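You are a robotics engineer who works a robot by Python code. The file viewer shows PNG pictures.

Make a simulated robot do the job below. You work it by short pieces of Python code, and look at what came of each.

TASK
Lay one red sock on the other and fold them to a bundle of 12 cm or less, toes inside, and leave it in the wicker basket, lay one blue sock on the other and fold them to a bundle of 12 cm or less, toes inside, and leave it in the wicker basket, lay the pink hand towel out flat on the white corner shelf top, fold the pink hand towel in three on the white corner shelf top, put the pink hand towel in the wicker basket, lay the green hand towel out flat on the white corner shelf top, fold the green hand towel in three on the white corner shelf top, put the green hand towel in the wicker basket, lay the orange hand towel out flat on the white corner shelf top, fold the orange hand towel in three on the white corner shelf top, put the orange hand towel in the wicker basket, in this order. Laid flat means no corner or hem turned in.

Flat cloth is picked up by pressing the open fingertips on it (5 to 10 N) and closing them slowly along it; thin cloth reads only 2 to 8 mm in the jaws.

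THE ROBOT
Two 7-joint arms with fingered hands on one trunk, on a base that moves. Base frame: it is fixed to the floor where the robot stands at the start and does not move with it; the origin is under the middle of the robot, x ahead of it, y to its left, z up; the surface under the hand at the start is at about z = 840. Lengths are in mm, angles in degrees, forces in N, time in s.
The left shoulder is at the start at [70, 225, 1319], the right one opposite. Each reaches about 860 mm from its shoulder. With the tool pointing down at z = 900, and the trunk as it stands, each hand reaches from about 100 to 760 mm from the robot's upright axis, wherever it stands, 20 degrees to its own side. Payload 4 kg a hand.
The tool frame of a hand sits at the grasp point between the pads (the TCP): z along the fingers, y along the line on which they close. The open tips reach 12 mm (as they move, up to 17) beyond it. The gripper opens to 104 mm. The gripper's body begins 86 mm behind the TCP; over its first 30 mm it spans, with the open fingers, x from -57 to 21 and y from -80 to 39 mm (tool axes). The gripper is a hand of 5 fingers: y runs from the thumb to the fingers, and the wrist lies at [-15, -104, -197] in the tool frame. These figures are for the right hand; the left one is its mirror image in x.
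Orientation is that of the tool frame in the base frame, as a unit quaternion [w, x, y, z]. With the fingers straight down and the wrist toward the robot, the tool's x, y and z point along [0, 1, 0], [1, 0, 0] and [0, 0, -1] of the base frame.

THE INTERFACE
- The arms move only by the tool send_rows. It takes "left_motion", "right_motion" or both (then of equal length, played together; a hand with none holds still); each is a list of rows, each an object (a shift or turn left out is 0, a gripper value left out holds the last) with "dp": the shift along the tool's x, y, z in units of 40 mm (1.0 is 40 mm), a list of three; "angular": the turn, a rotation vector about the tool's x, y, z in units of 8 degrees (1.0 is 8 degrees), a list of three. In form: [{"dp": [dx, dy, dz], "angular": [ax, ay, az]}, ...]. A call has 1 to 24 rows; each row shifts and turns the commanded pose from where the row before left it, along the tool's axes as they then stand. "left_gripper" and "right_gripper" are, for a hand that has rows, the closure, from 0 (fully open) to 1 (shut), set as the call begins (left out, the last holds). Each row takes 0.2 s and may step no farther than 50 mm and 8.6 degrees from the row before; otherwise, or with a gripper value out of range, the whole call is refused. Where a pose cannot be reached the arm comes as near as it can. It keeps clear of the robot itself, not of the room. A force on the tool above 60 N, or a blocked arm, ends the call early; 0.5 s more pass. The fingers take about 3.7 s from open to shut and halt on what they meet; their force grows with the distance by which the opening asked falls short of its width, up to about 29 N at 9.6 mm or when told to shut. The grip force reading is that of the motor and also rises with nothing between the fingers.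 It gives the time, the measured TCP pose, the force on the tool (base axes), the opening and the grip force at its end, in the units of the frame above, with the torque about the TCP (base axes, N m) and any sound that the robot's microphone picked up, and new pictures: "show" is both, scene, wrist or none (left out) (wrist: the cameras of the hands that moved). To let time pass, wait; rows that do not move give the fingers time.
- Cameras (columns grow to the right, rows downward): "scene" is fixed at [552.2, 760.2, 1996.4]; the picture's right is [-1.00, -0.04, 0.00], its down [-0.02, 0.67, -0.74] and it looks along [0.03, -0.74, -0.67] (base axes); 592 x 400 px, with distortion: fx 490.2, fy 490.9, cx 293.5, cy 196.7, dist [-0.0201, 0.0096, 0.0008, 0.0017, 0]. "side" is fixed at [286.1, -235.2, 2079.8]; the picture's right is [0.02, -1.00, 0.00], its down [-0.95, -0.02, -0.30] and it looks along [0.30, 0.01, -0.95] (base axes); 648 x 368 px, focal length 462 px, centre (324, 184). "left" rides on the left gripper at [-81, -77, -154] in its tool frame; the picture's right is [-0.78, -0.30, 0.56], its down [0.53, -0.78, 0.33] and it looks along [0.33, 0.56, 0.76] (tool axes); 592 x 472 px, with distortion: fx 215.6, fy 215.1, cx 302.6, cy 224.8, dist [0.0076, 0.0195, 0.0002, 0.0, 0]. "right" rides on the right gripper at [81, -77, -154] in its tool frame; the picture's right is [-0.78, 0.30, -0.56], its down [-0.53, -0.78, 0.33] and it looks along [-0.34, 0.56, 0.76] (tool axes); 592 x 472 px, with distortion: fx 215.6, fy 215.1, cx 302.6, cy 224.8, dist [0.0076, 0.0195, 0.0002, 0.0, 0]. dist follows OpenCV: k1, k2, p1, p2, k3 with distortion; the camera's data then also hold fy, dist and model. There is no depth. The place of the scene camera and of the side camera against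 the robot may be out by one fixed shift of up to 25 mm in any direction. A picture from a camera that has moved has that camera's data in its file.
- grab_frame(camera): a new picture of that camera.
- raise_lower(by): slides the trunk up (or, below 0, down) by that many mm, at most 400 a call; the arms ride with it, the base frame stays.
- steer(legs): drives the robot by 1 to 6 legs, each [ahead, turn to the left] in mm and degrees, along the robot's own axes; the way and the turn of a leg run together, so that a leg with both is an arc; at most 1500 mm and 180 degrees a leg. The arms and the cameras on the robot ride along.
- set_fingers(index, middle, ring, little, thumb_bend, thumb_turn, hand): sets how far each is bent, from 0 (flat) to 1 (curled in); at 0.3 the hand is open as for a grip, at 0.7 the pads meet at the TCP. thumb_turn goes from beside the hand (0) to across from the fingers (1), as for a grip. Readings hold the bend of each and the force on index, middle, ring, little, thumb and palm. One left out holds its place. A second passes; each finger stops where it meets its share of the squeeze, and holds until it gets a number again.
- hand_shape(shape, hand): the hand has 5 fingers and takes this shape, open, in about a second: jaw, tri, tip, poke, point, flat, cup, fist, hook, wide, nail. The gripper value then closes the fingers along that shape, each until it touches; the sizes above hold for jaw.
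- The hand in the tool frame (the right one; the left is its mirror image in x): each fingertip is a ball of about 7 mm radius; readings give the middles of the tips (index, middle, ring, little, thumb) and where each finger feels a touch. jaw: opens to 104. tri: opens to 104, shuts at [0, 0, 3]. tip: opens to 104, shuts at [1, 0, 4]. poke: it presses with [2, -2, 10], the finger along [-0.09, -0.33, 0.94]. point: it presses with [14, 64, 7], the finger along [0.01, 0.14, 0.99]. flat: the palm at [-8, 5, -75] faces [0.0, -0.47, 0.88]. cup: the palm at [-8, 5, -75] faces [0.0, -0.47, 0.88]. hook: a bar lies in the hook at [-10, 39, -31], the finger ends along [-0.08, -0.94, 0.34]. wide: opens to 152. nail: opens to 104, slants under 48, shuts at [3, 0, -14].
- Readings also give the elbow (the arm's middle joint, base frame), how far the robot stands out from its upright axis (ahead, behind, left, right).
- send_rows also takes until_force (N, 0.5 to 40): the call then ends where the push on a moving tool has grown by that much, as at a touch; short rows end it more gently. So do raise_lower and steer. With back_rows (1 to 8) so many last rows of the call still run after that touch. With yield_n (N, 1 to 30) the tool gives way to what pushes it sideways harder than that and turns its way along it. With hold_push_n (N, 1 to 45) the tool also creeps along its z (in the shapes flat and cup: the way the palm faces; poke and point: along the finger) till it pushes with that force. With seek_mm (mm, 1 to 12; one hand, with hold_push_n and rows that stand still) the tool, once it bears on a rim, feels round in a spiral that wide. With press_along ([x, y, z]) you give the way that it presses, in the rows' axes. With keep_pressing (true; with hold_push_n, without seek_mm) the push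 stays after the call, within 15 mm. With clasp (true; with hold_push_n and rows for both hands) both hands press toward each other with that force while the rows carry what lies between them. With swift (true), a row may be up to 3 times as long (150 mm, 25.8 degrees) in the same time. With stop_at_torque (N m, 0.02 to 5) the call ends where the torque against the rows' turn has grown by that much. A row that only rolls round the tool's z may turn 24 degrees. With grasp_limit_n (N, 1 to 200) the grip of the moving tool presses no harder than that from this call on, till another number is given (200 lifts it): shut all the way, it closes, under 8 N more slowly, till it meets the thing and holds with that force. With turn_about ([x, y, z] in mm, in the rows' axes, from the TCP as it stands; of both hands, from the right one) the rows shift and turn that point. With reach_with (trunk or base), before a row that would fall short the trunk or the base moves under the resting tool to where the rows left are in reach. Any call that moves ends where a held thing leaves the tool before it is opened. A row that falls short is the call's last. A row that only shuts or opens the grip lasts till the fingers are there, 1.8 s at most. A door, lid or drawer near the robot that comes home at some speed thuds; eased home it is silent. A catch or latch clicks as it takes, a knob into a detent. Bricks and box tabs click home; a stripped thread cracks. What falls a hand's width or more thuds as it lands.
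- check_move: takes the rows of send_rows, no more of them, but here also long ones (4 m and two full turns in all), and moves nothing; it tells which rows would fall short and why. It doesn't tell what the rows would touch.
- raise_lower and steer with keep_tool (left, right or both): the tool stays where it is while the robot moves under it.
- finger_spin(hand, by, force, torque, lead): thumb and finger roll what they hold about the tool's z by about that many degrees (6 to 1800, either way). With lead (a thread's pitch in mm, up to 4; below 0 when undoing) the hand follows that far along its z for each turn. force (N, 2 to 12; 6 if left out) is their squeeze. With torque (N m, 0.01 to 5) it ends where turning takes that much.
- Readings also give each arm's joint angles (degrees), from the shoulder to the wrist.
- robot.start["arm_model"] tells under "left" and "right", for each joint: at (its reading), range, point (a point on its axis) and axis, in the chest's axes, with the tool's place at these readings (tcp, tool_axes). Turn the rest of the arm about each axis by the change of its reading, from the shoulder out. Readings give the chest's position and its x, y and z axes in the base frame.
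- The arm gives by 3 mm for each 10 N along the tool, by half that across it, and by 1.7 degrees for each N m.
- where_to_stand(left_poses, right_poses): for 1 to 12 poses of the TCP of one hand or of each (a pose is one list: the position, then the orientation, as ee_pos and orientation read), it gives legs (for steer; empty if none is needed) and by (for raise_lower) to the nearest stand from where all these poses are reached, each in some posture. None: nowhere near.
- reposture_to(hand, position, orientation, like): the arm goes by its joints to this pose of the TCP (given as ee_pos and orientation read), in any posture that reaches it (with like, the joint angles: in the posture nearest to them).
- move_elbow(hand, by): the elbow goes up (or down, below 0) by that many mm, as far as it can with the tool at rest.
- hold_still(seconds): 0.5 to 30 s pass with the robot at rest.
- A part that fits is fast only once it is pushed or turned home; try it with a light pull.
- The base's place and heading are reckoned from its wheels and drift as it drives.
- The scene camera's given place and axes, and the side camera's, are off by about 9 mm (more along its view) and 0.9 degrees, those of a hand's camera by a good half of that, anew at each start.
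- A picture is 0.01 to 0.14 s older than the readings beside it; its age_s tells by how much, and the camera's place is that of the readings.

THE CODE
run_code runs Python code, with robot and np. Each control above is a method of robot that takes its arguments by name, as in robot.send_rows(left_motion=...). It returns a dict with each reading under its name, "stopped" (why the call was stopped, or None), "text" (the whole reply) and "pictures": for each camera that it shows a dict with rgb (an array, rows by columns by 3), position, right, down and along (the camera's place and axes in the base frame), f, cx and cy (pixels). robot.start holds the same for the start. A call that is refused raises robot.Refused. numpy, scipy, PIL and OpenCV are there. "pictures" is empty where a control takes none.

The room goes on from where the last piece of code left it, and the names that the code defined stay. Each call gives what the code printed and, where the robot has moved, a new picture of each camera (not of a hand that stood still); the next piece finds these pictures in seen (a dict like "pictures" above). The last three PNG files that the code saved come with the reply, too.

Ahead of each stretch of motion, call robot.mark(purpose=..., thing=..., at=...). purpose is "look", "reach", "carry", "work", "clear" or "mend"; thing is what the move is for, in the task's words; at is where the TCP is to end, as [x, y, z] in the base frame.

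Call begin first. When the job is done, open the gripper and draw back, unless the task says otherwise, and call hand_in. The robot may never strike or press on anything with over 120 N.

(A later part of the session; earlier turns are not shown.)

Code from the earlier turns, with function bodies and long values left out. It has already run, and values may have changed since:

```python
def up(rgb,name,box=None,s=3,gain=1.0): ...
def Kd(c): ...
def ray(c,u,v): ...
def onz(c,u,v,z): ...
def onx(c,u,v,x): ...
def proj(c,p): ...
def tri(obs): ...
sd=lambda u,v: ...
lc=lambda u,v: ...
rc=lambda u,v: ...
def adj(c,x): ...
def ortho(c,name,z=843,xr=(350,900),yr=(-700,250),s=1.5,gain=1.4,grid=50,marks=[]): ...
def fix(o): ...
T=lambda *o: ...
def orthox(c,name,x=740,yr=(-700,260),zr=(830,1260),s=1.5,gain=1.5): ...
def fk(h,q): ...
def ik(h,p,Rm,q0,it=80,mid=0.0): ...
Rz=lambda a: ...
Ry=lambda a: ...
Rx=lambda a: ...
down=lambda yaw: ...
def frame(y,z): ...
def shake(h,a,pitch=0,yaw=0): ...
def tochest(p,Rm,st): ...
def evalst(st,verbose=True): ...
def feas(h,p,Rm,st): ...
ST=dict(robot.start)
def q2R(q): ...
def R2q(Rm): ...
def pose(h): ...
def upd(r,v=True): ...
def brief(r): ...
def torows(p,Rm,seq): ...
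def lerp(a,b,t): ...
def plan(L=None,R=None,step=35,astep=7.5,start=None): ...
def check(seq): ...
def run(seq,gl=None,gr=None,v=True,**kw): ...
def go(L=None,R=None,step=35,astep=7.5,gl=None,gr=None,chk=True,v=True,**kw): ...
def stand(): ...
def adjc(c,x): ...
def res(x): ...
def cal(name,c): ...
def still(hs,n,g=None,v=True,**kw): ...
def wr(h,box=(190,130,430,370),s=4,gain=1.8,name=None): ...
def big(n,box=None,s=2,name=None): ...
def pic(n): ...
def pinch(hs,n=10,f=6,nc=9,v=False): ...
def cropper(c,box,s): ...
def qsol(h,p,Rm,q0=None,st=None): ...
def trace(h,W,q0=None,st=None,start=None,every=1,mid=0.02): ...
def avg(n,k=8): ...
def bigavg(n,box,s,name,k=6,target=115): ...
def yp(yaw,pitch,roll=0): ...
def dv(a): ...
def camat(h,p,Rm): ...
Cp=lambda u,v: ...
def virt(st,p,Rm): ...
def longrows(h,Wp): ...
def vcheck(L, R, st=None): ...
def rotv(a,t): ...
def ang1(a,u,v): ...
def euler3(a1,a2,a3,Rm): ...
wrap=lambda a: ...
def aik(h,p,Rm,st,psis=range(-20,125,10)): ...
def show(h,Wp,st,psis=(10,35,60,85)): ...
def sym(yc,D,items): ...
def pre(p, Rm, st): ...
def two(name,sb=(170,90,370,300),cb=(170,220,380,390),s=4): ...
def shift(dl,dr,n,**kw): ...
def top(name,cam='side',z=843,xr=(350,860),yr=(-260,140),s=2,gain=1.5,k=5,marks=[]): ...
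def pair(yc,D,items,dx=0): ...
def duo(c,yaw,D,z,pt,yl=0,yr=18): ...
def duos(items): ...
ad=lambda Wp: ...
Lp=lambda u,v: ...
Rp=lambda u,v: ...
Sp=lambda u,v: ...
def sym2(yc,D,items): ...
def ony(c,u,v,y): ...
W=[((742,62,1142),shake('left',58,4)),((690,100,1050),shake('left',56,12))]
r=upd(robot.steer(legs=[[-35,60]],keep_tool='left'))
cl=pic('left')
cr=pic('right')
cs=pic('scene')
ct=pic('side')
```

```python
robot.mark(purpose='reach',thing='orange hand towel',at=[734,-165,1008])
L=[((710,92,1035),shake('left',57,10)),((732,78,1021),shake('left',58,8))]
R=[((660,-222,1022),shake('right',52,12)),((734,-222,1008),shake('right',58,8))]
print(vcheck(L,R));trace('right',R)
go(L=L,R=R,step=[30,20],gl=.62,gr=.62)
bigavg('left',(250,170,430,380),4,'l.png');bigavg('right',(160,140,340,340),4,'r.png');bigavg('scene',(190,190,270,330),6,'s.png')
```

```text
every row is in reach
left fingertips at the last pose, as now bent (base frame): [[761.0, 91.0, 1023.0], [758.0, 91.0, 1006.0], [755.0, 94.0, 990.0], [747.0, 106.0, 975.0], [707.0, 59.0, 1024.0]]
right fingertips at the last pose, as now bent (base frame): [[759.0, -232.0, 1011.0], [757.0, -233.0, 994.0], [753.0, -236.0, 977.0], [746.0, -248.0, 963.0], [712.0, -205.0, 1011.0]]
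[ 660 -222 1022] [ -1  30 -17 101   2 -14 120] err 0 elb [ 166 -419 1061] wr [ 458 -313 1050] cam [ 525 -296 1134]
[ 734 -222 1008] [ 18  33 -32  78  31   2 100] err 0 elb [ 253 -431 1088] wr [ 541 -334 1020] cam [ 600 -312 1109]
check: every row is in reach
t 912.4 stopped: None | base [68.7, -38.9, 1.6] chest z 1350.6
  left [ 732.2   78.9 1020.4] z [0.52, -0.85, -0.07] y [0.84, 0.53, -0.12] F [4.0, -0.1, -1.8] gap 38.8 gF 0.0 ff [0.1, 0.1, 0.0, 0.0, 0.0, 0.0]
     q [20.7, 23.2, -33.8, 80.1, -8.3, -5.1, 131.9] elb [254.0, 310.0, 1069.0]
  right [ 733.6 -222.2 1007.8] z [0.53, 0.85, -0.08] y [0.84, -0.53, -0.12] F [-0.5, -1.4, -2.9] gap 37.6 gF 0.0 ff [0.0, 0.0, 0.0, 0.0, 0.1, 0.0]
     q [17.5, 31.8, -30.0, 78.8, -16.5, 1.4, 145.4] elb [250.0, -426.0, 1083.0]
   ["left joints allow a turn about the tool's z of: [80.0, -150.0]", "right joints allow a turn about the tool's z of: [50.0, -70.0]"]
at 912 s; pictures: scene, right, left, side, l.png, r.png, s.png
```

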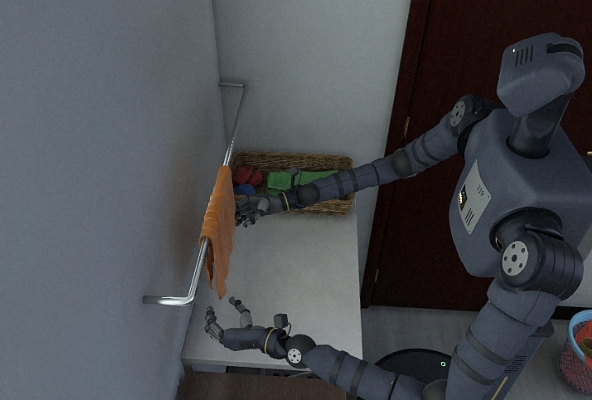

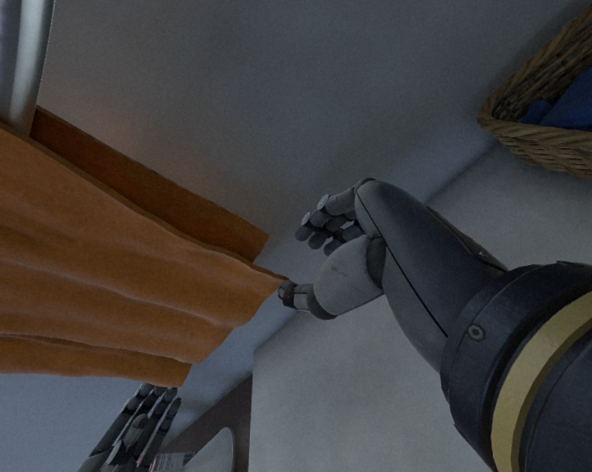

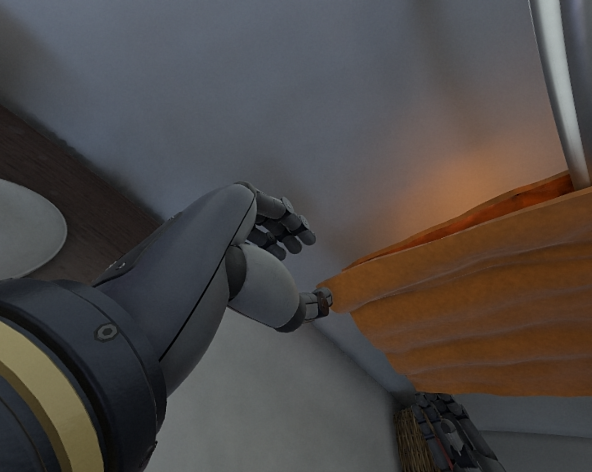

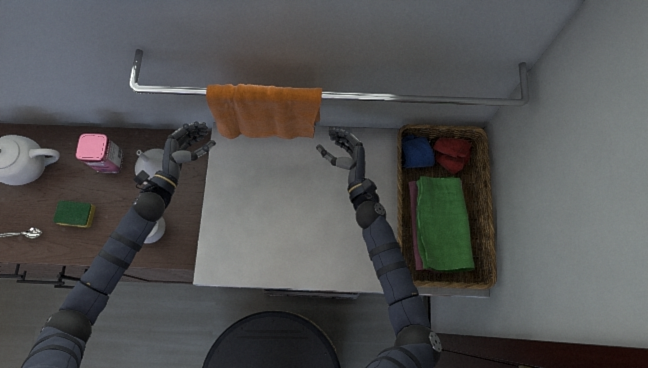

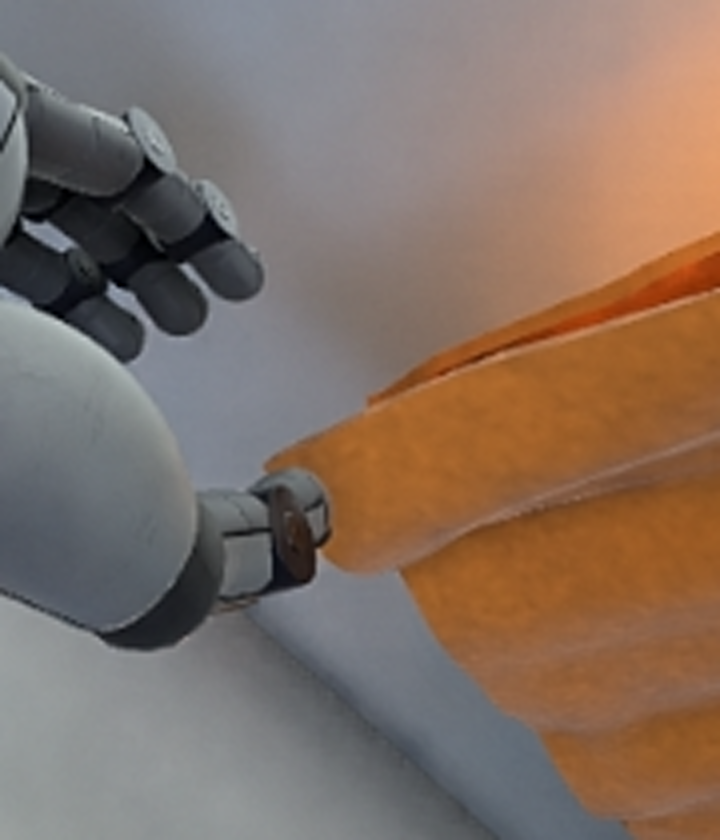

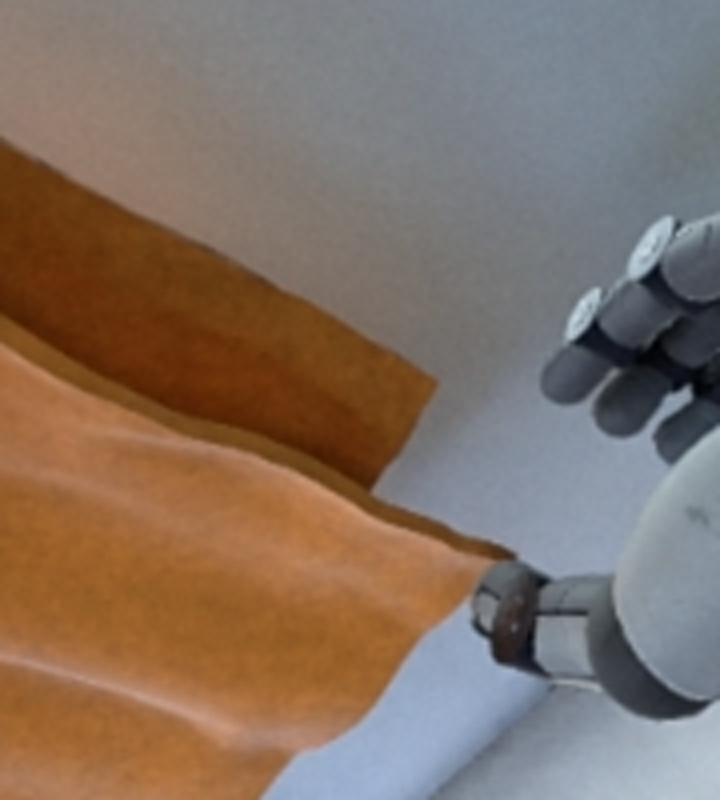

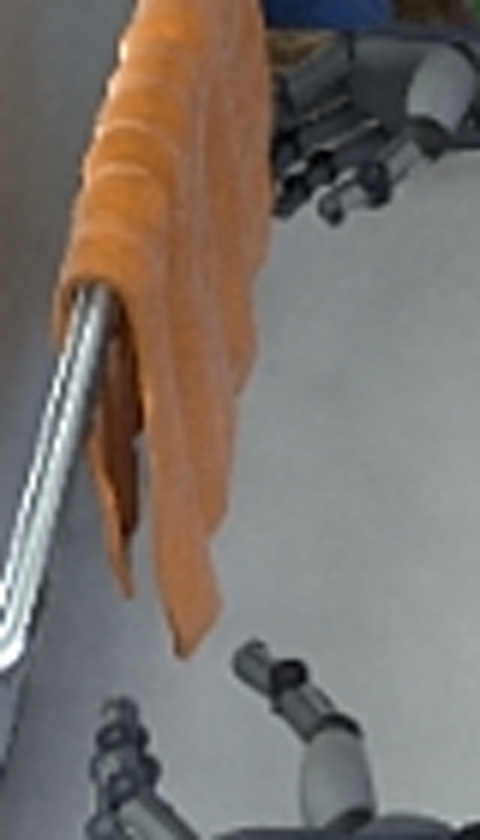

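```python
cl2=pic('left');cr2=pic('right');cs=pic('scene')
print('FR',tri([(cr,150+631/5,130+361/5),(cr2,160+517/4,140+558/4)]),tri([(cl,300+405/4,180+768/4),(cr,150+631/5,130+361/5),(cr2,160+517/4,140+558/4)]))
print('BR',tri([(cr,150+547/5,130+241/5),(cr2,160+438/4,140+382/4)]))
print('FL',tri([(cl,300+58/4,180+387/4),(cl2,250+263/4,170+466/4)]),tri([(cl,300+58/4,180+387/4),(cl2,250+263/4,170+466/4),(cr,192,306)]))
for h,c in (('left',cl2),('right',cr2)):
    p,Rm=pose(h);T=np.array([p+Rm@np.array(t) for t in ST[h+'_fingertips']]);print(h,np.round(T).tolist());print(np.round((proj(cs,T)-[190,190])*6).tolist())
print('BL',[np.round(onx(cl2,250+368/4,170+398/4,x)).tolist() for x in (755,765,775)])
print('FL scene',[np.round(ony(cs,190+183/6,190+658/6,y)).tolist() for y in (45,35,25)],'BL scene',[np.round(ony(cs,190+131/6,190+598/6,y)).tolist() for y in (35,25,15)])
```

```text
FR (array([ 746.3, -185.8,  987.1]), [0.5, 0.5]) (array([ 744.4, -187.4,  991.1]), [4.4, 3.1, 1.6])
BR (array([ 779. , -201.5, 1022. ]), [0.2, 0.2])
FL (array([ 747.3,   43.3, 1000.9]), [0.3, 0.3]) (array([ 742.1,   47.3, 1004.1]), [1.2, 0.5, 1.7])
left [[758.0, 90.0, 1023.0], [755.0, 89.0, 1006.0], [752.0, 93.0, 990.0], [744.0, 105.0, 976.0], [711.0, 62.0, 1023.0]]
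[[126.0, 736.0], [137.0, 759.0], [147.0, 788.0], [168.0, 835.0], [254.0, 680.0]]
right [[758.0, -233.0, 1010.0], [757.0, -233.0, 993.0], [753.0, -237.0, 977.0], [746.0, -248.0, 962.0], [712.0, -205.0, 1011.0]]
[[238.0, 175.0], [244.0, 200.0], [257.0, 217.0], [276.0, 223.0], [329.0, 220.0]]
BL [[755.0, 43.0, 1031.0], [765.0, 35.0, 1026.0], [775.0, 26.0, 1020.0]]
FL scene [[743.0, 45.0, 1012.0], [746.0, 35.0, 998.0], [749.0, 25.0, 984.0]] BL scene [[763.0, 35.0, 1038.0], [766.0, 25.0, 1024.0], [770.0, 15.0, 1010.0]]
at 912 s; pictures: none, as the robot has not moved
```

```python
L=[((736,64,1021),shake('left',58,8)),((736,21,1021),shake('left',58,8))]
R=[((738,-208,1008),shake('right',58,8)),((738,-162,1008),shake('right',58,8))]
go(L=L,R=R,step=[15,15])
bigavg('left',(250,170,430,380),4,'l.png');bigavg('right',(160,140,340,340),4,'r.png');bigavg('scene',(190,190,270,330),6,'s.png')
```

```text
check: every row is in reach
t 914.1 stopped: None | base [68.7, -38.9, 1.6] chest z 1350.6
  left [ 736.8   20.6 1021.3] z [0.52, -0.85, -0.07] y [0.84, 0.53, -0.12] F [3.4, -0.6, -1.1] gap 38.8 gF 0.2 ff [0.1, 0.0, 0.0, 0.0, 0.1, 0.0]
     q [20.8, 14.3, -32.5, 78.3, -11.5, -8.3, 127.6] elb [261.0, 261.0, 1055.0]
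  right [ 738.6 -161.7 1008. ] z [0.53, 0.85, -0.07] y [0.84, -0.53, -0.12] F [-0.2, -1.6, -2.6] gap 37.6 gF 0.1 ff [0.1, 0.0, 0.1, 0.1, 0.0, 0.0]
     q [18.1, 23.7, -29.8, 78.6, -18.2, -2.6, 140.7] elb [258.0, -384.0, 1065.0]
   ["left joints allow a turn about the tool's z of: [80.0, -150.0]", "right joints allow a turn about the tool's z of: [60.0, -70.0]"]
at 916 s; pictures: scene, right, left, side, l.png, r.png, s.png
```

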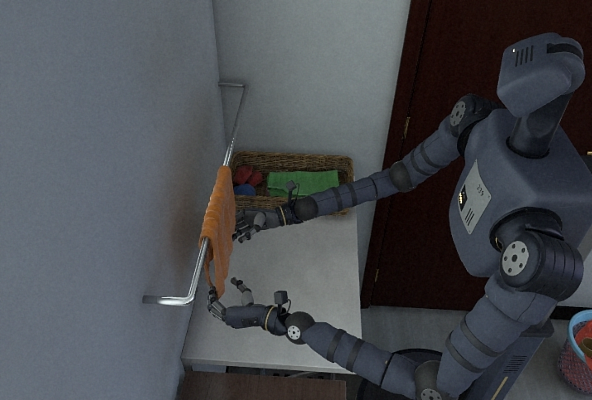

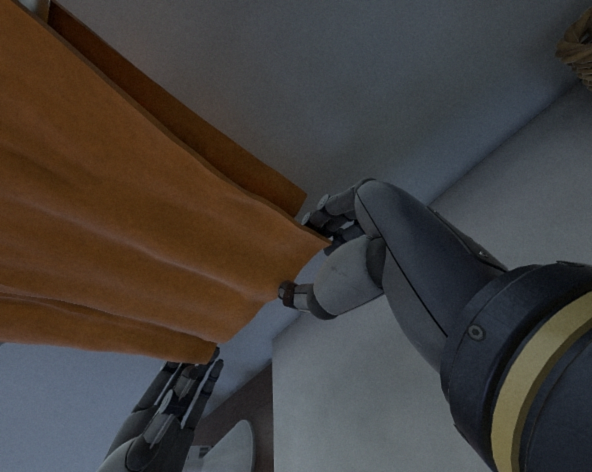

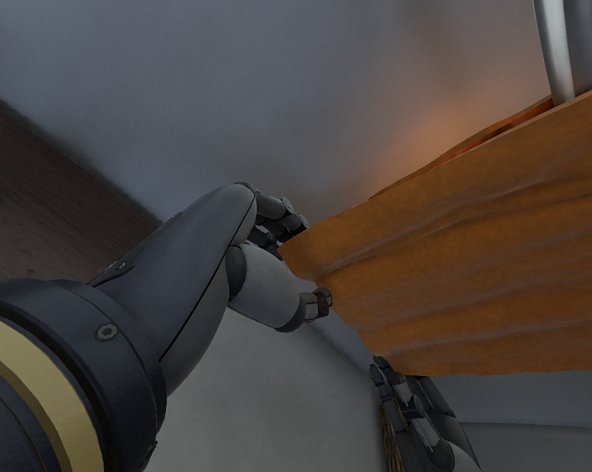

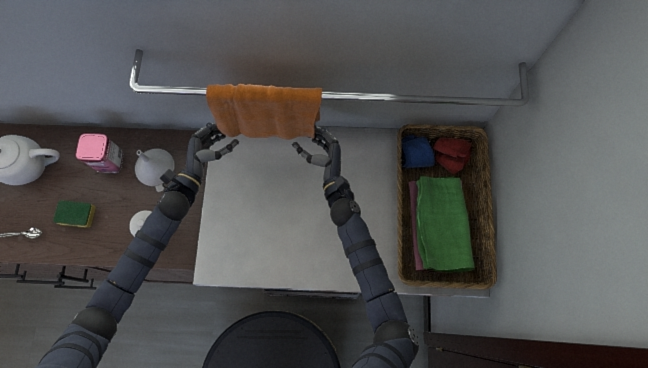

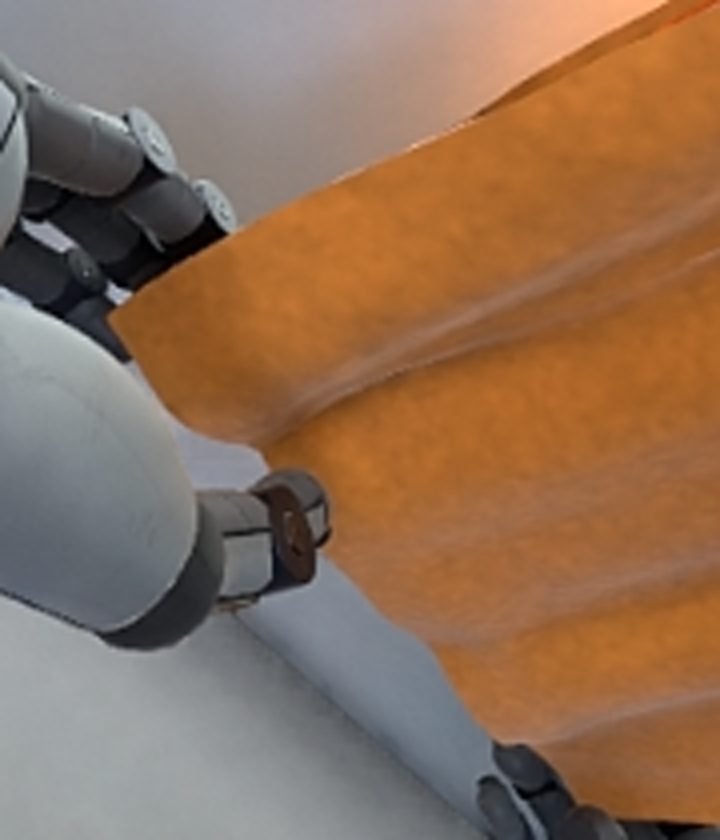

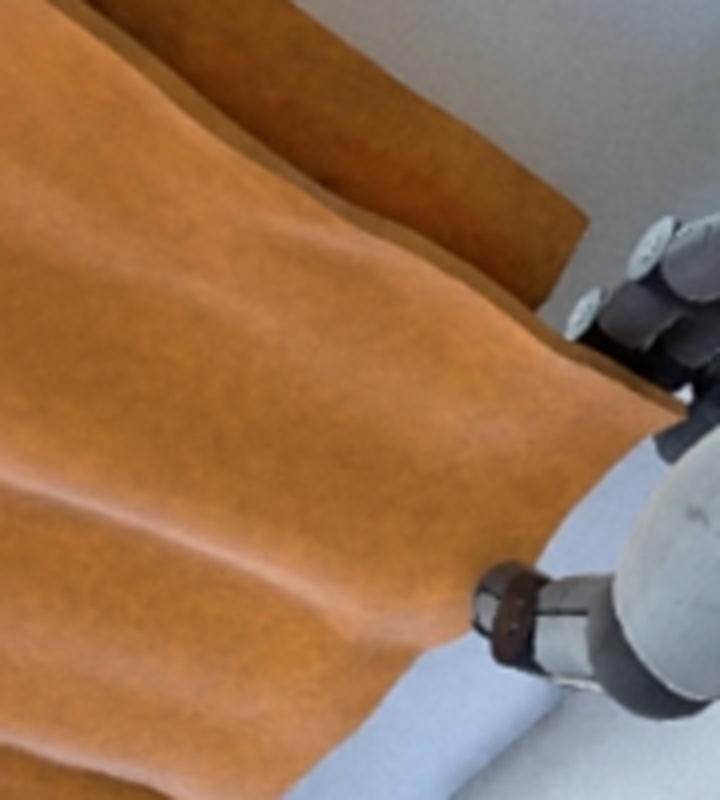

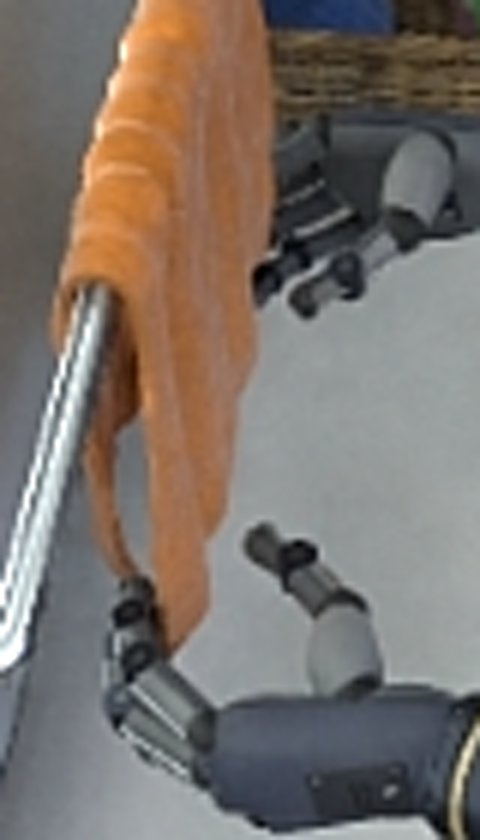

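```python
still(['left','right'],10,1.0,v=False)
print(ST['left_fingertips'],ST['right_fingertips'])
robot.mark(purpose='carry',thing='orange hand towel',at=[700,-163,1030])
L=[((702,21,1036),shake('left',55,12))];R=[((702,-163,1026),shake('right',55,12))]
go(L=L,R=R,step=14)
bigavg('left',(250,130,470,380),4,'l.png');bigavg('right',(140,120,360,340),4,'r.png');bigavg('scene',(190,190,280,330),6,'s.png')
```

```text
[[-5.5, 3.6, 5.3], [12.2, 0.7, 4.4], [28.5, -0.8, 0.4], [43.3, 1.0, -12.0], [0.6, -9.1, 4.0]] [[6.0, 5.2, 4.7], [-13.1, 1.0, 3.0], [-28.1, -0.1, 0.5], [-43.4, 2.1, -11.4], [0.6, -5.8, 3.9]]
check: every row is in reach
t 920.7 stopped: None | base [68.7, -38.9, 1.6] chest z 1350.7
  left [ 701.7   21.1 1035.4] z [0.56, -0.82, -0.12] y [0.8, 0.58, -0.17] F [3.2, -0.3, -2.3] gap 0.0 gF 29.1 ff [0.0, 0.0, 0.1, 0.1, 0.0, 0.0]
     q [15.7, 16.6, -32.8, 91.8, -13.2, -21.6, 129.5] elb [233.0, 273.0, 1048.0]
  right [ 701.1 -163.4 1026. ] z [0.56, 0.82, -0.12] y [0.81, -0.57, -0.17] F [2.0, -0.2, -2.4] gap 0.0 gF 28.8 ff [0.0, 0.0, 0.0, 0.0, 0.1, 0.0]
     q [14.4, 30.8, -33.7, 93.4, -17.8, -16.5, 146.4] elb [236.0, -420.0, 1075.0]
   ["left joints allow a turn about the tool's z of: [320.0, -150.0]", "right joints allow a turn about the tool's z of: [180.0, -360.0]"]
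at 923 s; pictures: scene, right, left, side, l.png, r.png, s.png
```

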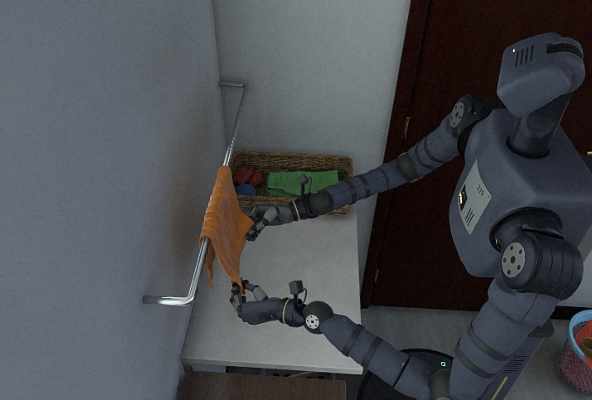

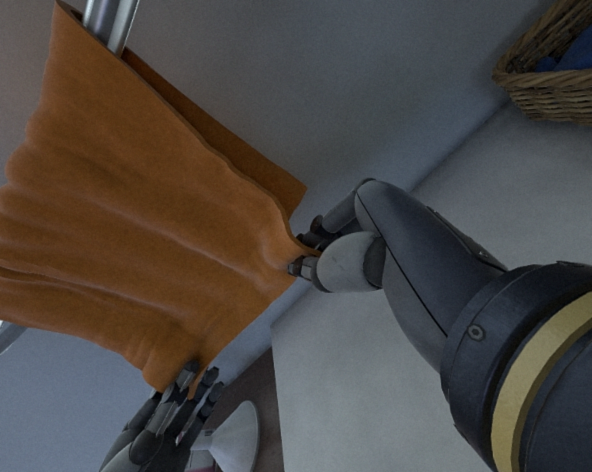

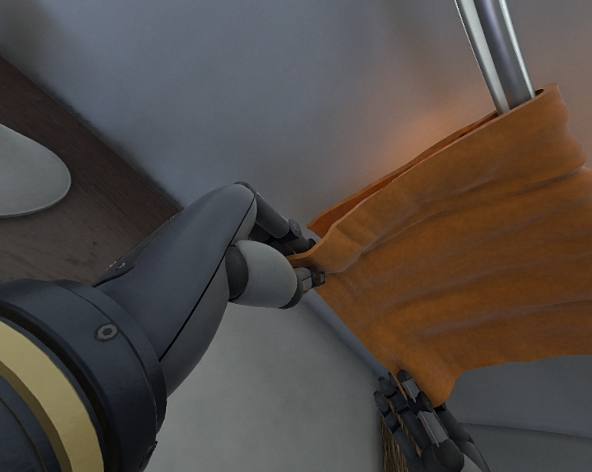

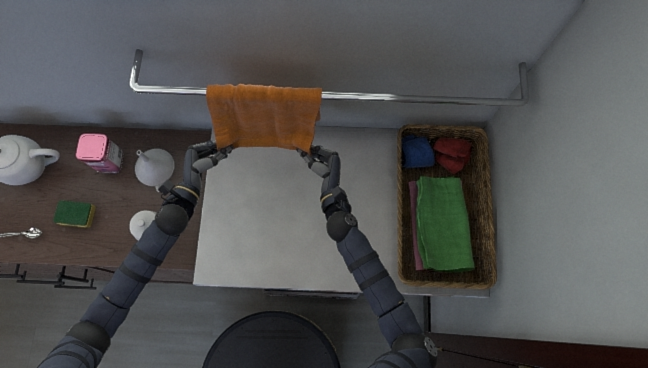

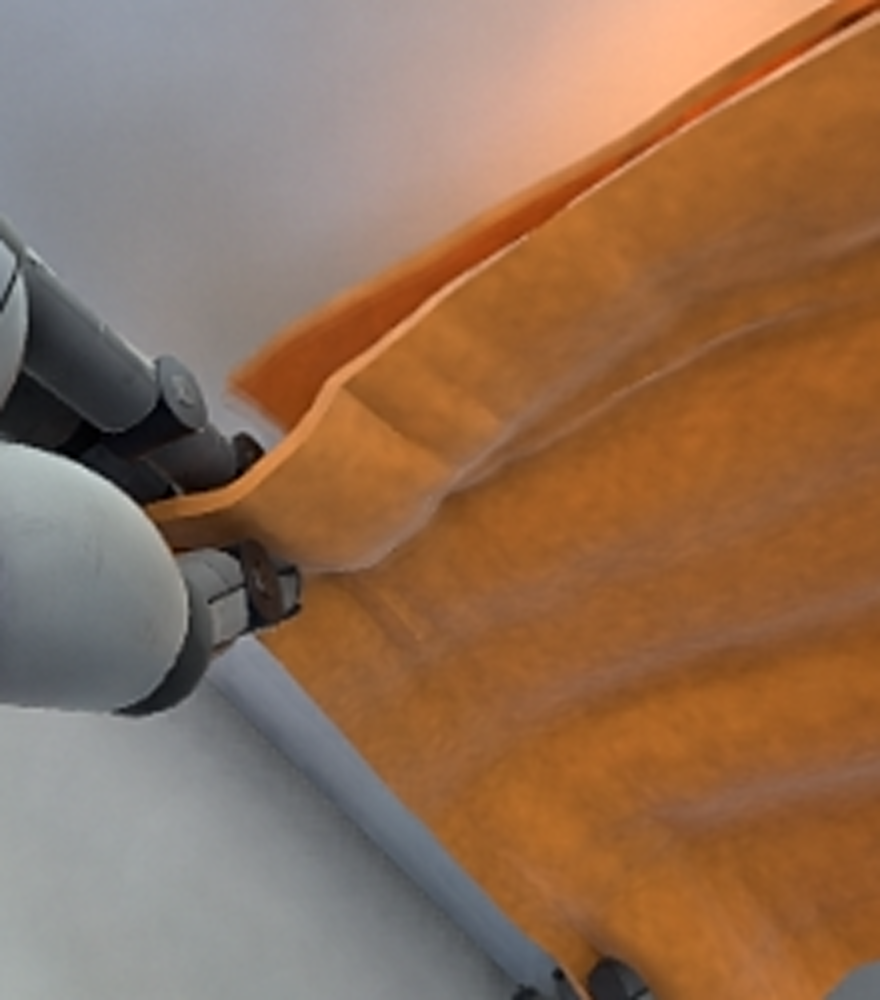

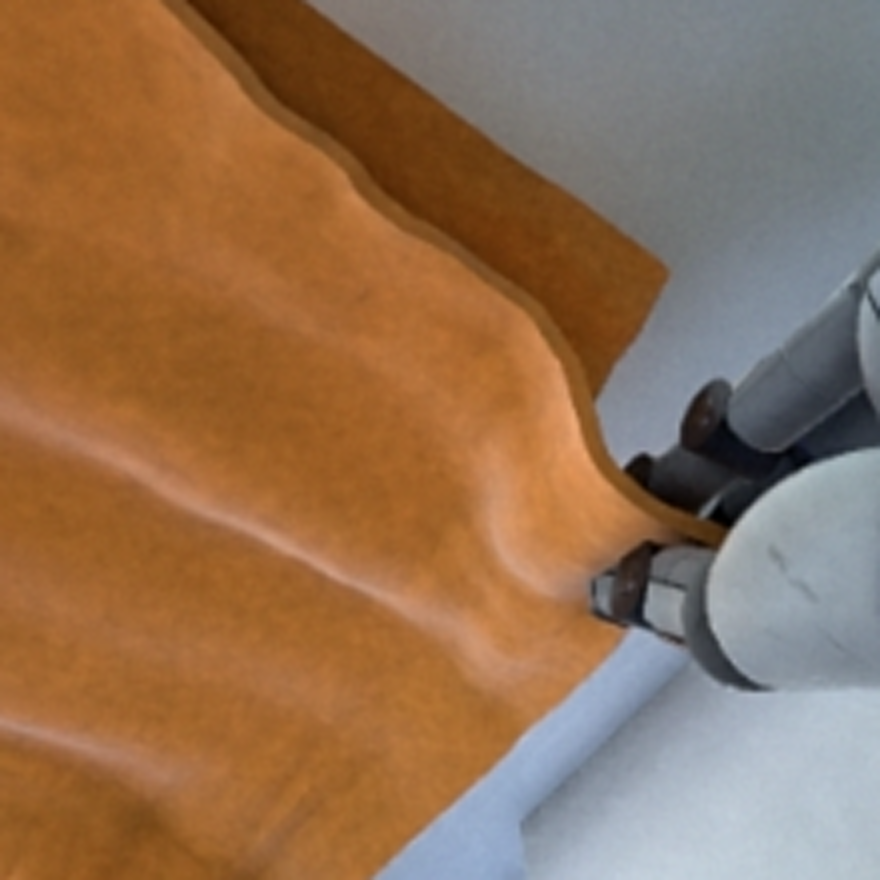

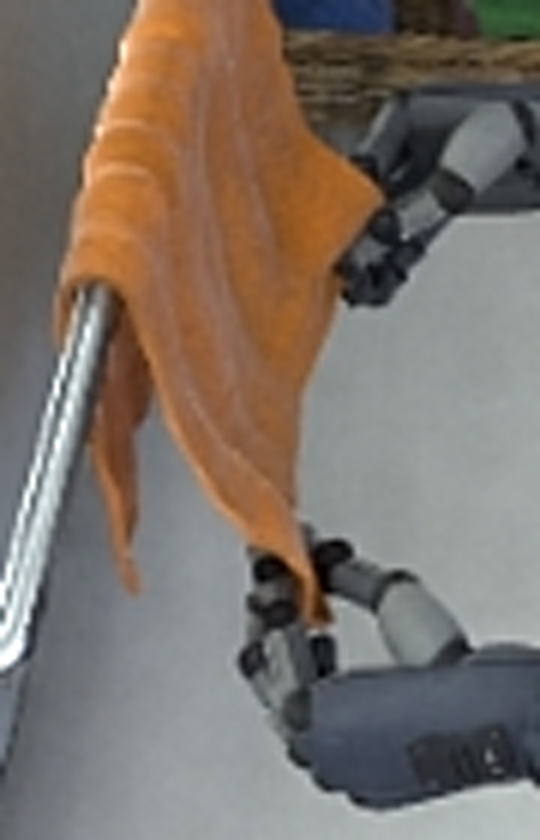

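```python
robot.mark(purpose='carry',thing='orange hand towel',at=[590,-158,1570])
L,R=sym(-68,181,[(668,1130,50,20),(635,1330,48,22),(605,1480,47,20),(590,1570,47,18)])
print(vcheck(L,R))
go(L=L,R=R,step=[28,36,32,24])
bigavg('left',(200,100,592,472),2,'l.png');bigavg('right',(0,100,400,472),2,'r.png');bigavg('scene',(170,40,370,330),3,'s.png')
```

```text
every row is in reach
left fingertips at the last pose, as now bent (base frame): [[598.0, 24.0, 1575.0], [589.0, 22.0, 1558.0], [581.0, 25.0, 1544.0], [570.0, 34.0, 1532.0], [586.0, 16.0, 1572.0]]
right fingertips at the last pose, as now bent (base frame): [[601.0, -157.0, 1574.0], [591.0, -156.0, 1557.0], [584.0, -157.0, 1544.0], [573.0, -167.0, 1532.0], [591.0, -150.0, 1571.0]]
check: every row is in reach
t 928.1 stopped: None | base [68.7, -38.9, 1.6] chest z 1351.3
  left [ 589.8   24.9 1570.2] z [0.65, -0.73, -0.21] y [0.7, 0.68, -0.23] F [4.2, -1.9, -3.0] gap 0.0 gF 28.1 ff [0.1, 0.1, 0.2, 0.0, 0.0, 0.0]
     q [94.5, 20.7, -36.3, 114.6, 41.8, -109.2, 140.3] elb [441.0, 300.0, 1392.0]
  right [ 592.  -157.1 1570.1] z [0.65, 0.73, -0.21] y [0.7, -0.68, -0.23] F [0.1, -2.1, -2.6] gap 0.0 gF 28.8 ff [0.0, 0.0, 0.0, 0.0, 0.0, 0.0]
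     q [95.1, 35.1, -35.3, 117.9, 51.1, -104.9, 139.9] elb [422.0, -437.0, 1392.0]
   ["left joints allow a turn about the tool's z of: [360.0, -40.0]", "right joints allow a turn about the tool's z of: [40.0, -360.0]"]
at 934 s; pictures: scene, right, left, side, l.png, r.png, s.png
```

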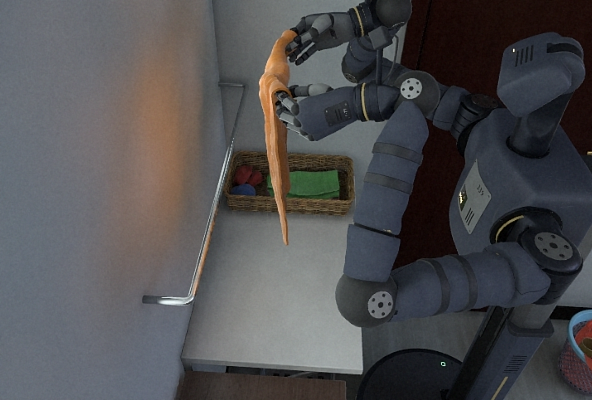

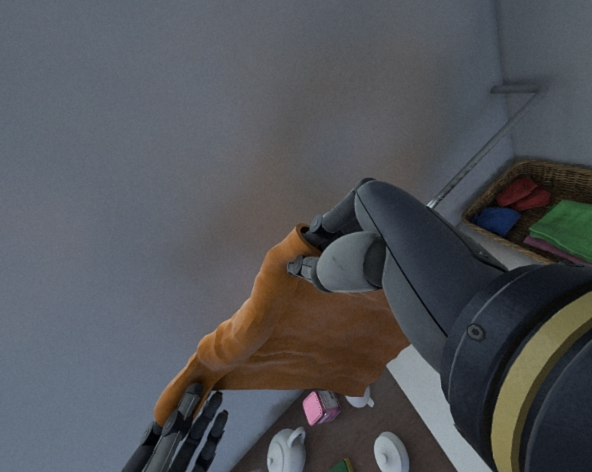

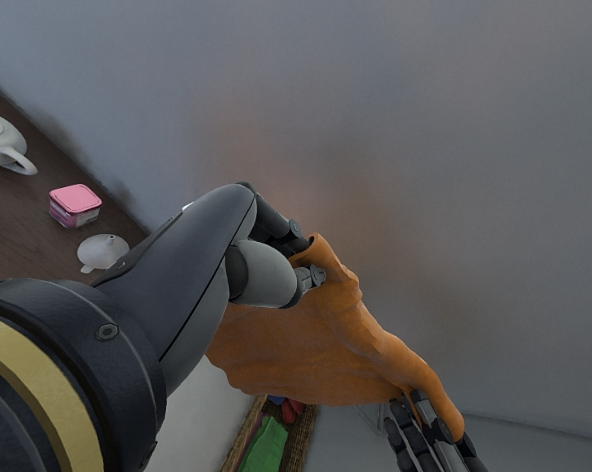

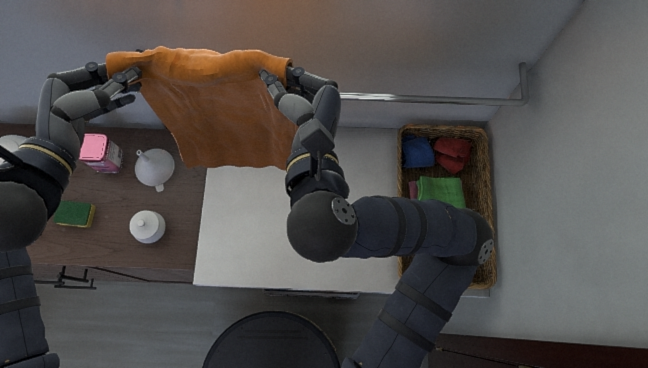

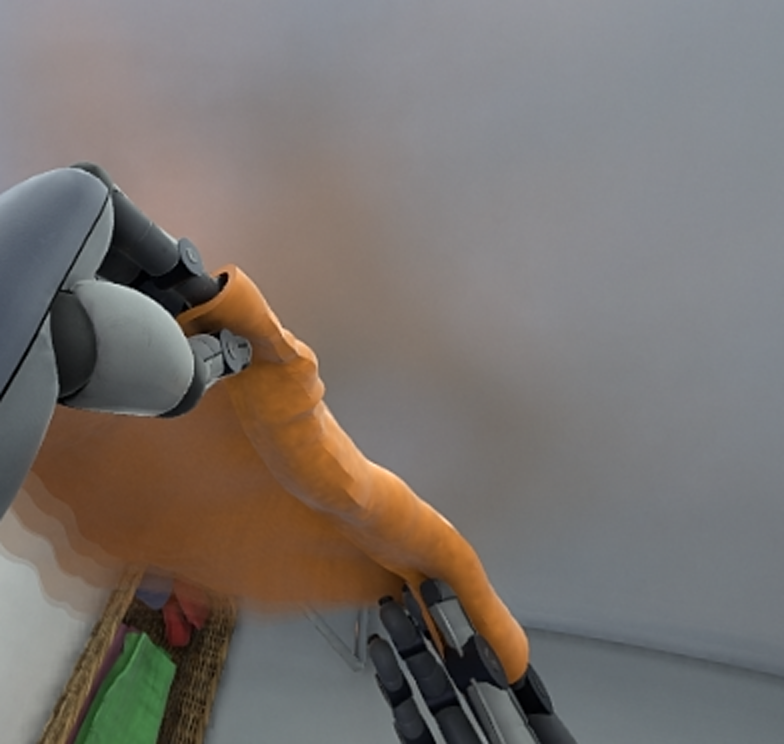

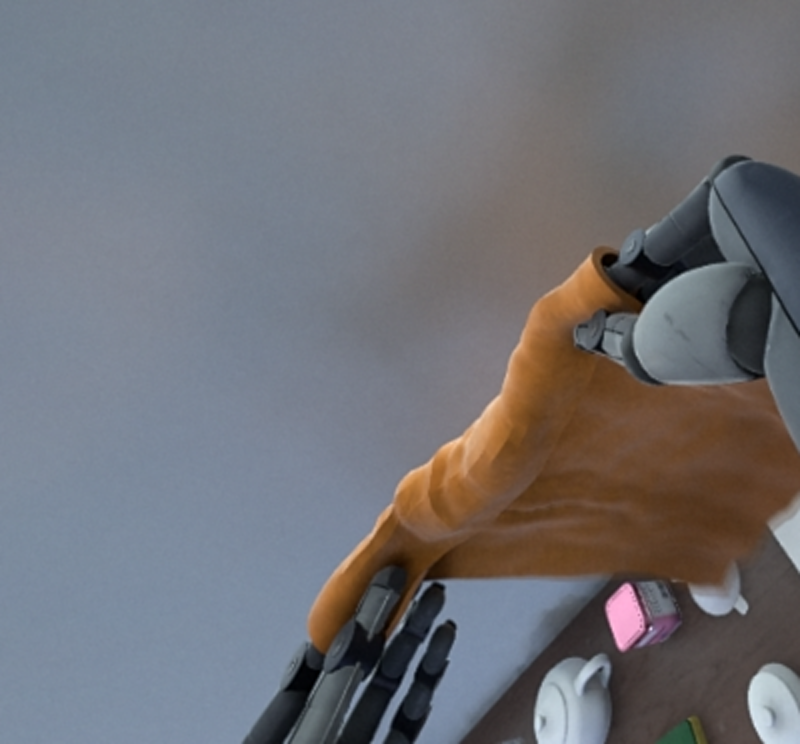

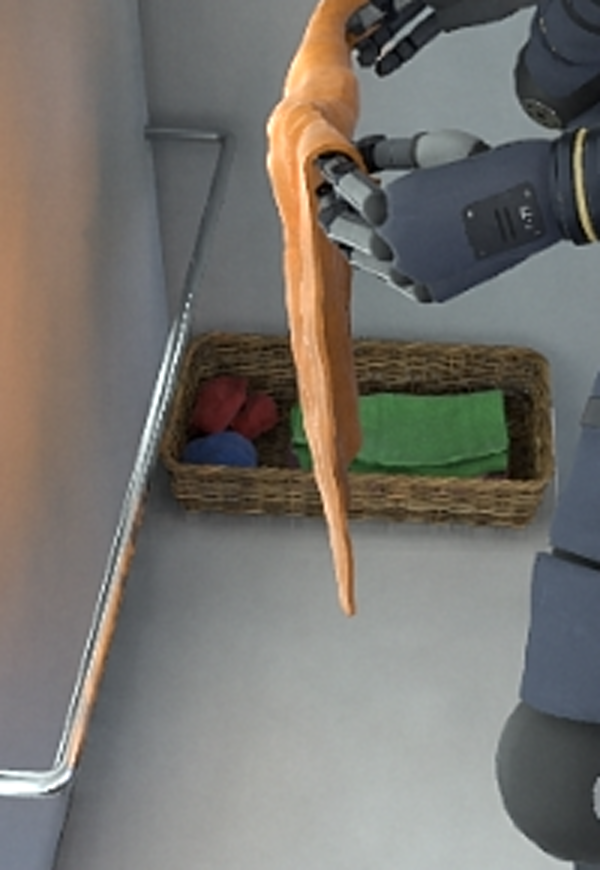

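```python
robot.mark(purpose='work',thing='orange hand towel',at=[708,-152,1262])
L,R=sym(-62,181,[(625,1430,45,32),(670,1330,43,45),(706,1266,42,52)])
print(vcheck(L,R))
go(L=L,R=R,step=[36,30,20])
time_=None
cl=pic('left');cr=pic('right');cs=pic('scene');ct=pic('side')
two('a');bigavg('left',(200,100,592,472),2,'l.png')
```

```text
every row is in reach
left fingertips at the last pose, as now bent (base frame): [[716.0, 27.0, 1266.0], [699.0, 25.0, 1257.0], [685.0, 27.0, 1249.0], [668.0, 36.0, 1246.0], [705.0, 19.0, 1269.0]]
right fingertips at the last pose, as now bent (base frame): [[715.0, -154.0, 1264.0], [698.0, -153.0, 1256.0], [684.0, -154.0, 1249.0], [668.0, -163.0, 1246.0], [706.0, -147.0, 1266.0]]
check: every row is in reach
t 937.4 stopped: None | base [68.7, -38.9, 1.6] chest z 1350.0
  left [ 707.2   27.7 1266. ] z [0.46, -0.67, -0.58] y [0.41, 0.74, -0.53] F [2.7, -1.7, -1.2] gap 0.0 gF 28.5 ff [0.1, 0.0, 0.1, 0.0, 0.0, 0.1]
     q [71.5, 23.2, -50.8, 98.7, 44.2, -97.4, 141.0] elb [427.0, 310.0, 1264.0]
  right [ 706.9 -154.1 1265.6] z [0.46, 0.66, -0.59] y [0.41, -0.75, -0.52] F [0.6, -1.6, -2.3] gap 0.0 gF 29.0 ff [0.1, 0.0, 0.0, 0.1, 0.0, 0.1]
     q [70.1, 34.3, -48.6, 103.5, 48.7, -96.2, 139.4] elb [417.0, -430.0, 1267.0]
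   ["left joints allow a turn about the tool's z of: [360.0, -50.0]", "right joints allow a turn about the tool's z of: [50.0, -360.0]"]
at 939 s; pictures: scene, right, left, side, a_side.png, a_scene.png, l.png
```

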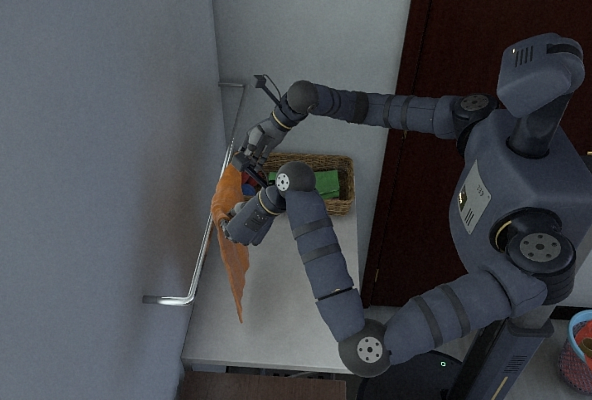

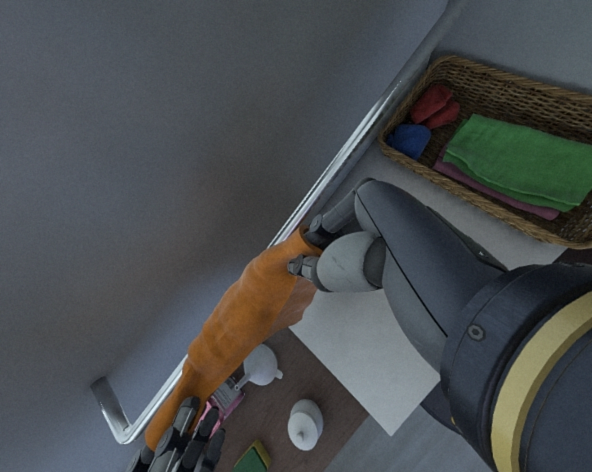

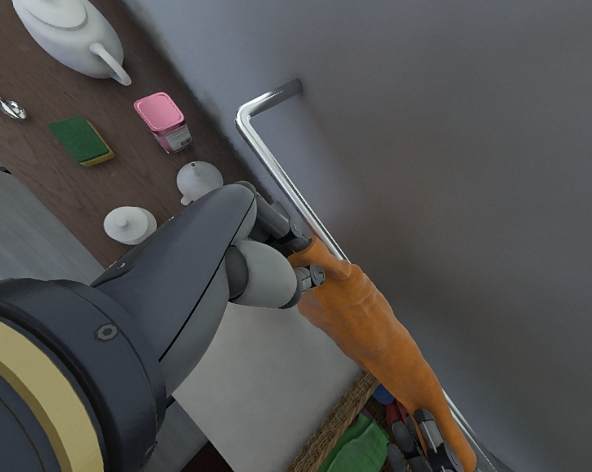

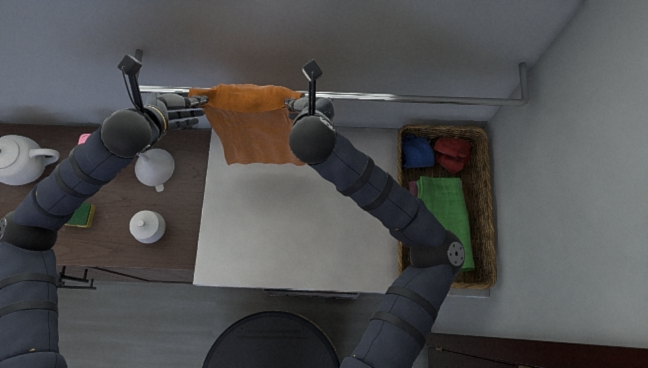

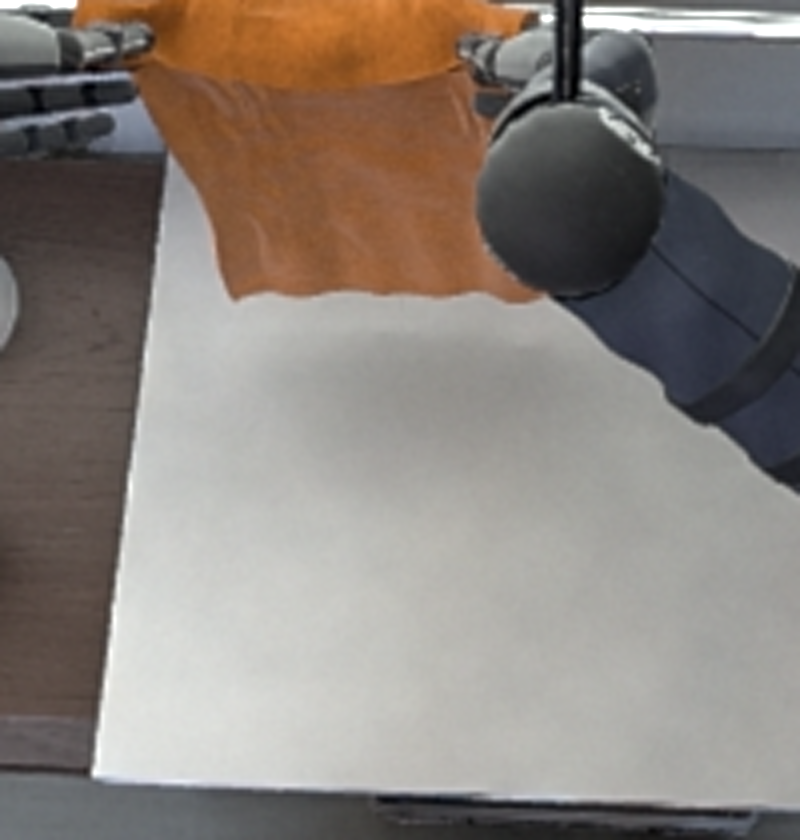

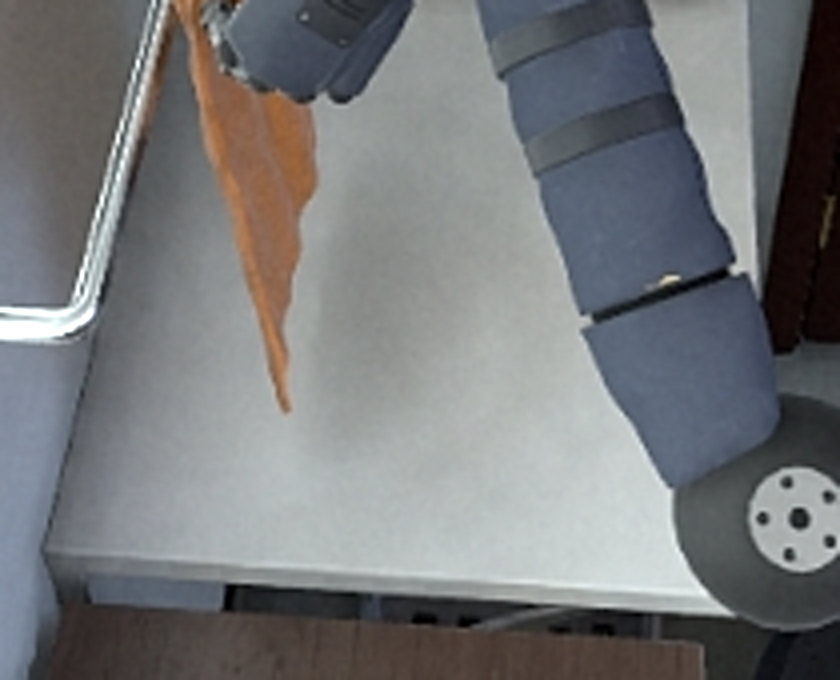

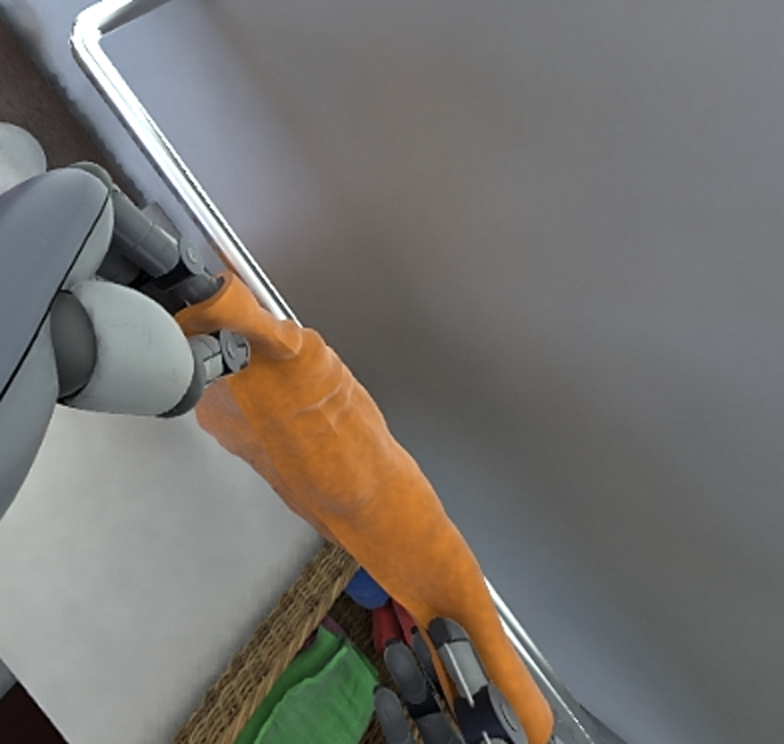

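```python
robot.mark(purpose='work',thing='orange hand towel',at=[535,-152,1088])
L,R=sym(-62,181,[(712,1243,42,52),(692,1214,42,53),(655,1186,42,55),(595,1144,41,58),(535,1088,40,61)])
print(vcheck(L,R))
go(L=L,R=R,step=[22,38,46,38,30]);two('a');bigavg('right',(185,165,315,305),7,'r.png')
```

```text
every row is in reach
left fingertips at the last pose, as now bent (base frame): [[544.0, 29.0, 1087.0], [526.0, 26.0, 1080.0], [510.0, 29.0, 1075.0], [494.0, 37.0, 1076.0], [533.0, 21.0, 1091.0]]
right fingertips at the last pose, as now bent (base frame): [[543.0, -152.0, 1086.0], [524.0, -150.0, 1080.0], [510.0, -151.0, 1075.0], [493.0, -161.0, 1075.0], [534.0, -146.0, 1090.0]]
check: every row is in reach
t 942.4 stopped: None | base [68.7, -38.9, 1.6] chest z 1351.5
  left [ 533.9   28.2 1089.4] z [0.37, -0.64, -0.67] y [0.32, 0.76, -0.56] F [3.7, 0.7, -0.7] gap 0.0 gF 29.2 ff [0.0, 0.0, 0.0, 0.0, 0.0, 0.1]
     q [46.8, 33.1, -60.7, 128.8, 34.2, -101.6, 159.7] elb [344.0, 358.0, 1163.0]
  right [ 534.1 -151.1 1089. ] z [0.37, 0.65, -0.67] y [0.31, -0.76, -0.57] F [-0.2, -2.9, -1.9] gap 0.0 gF 29.1 ff [0.1, 0.0, 0.0, 0.0, 0.0, 0.0]
     q [43.8, 45.6, -56.5, 133.5, 38.1, -96.2, 159.2] elb [325.0, -483.0, 1184.0]
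   ["left joints allow a turn about the tool's z of: [120.0, -30.0]", "right joints allow a turn about the tool's z of: [30.0, -110.0]"]
at 943 s; pictures: scene, right, left, side, a_side.png, a_scene.png, r.png
```

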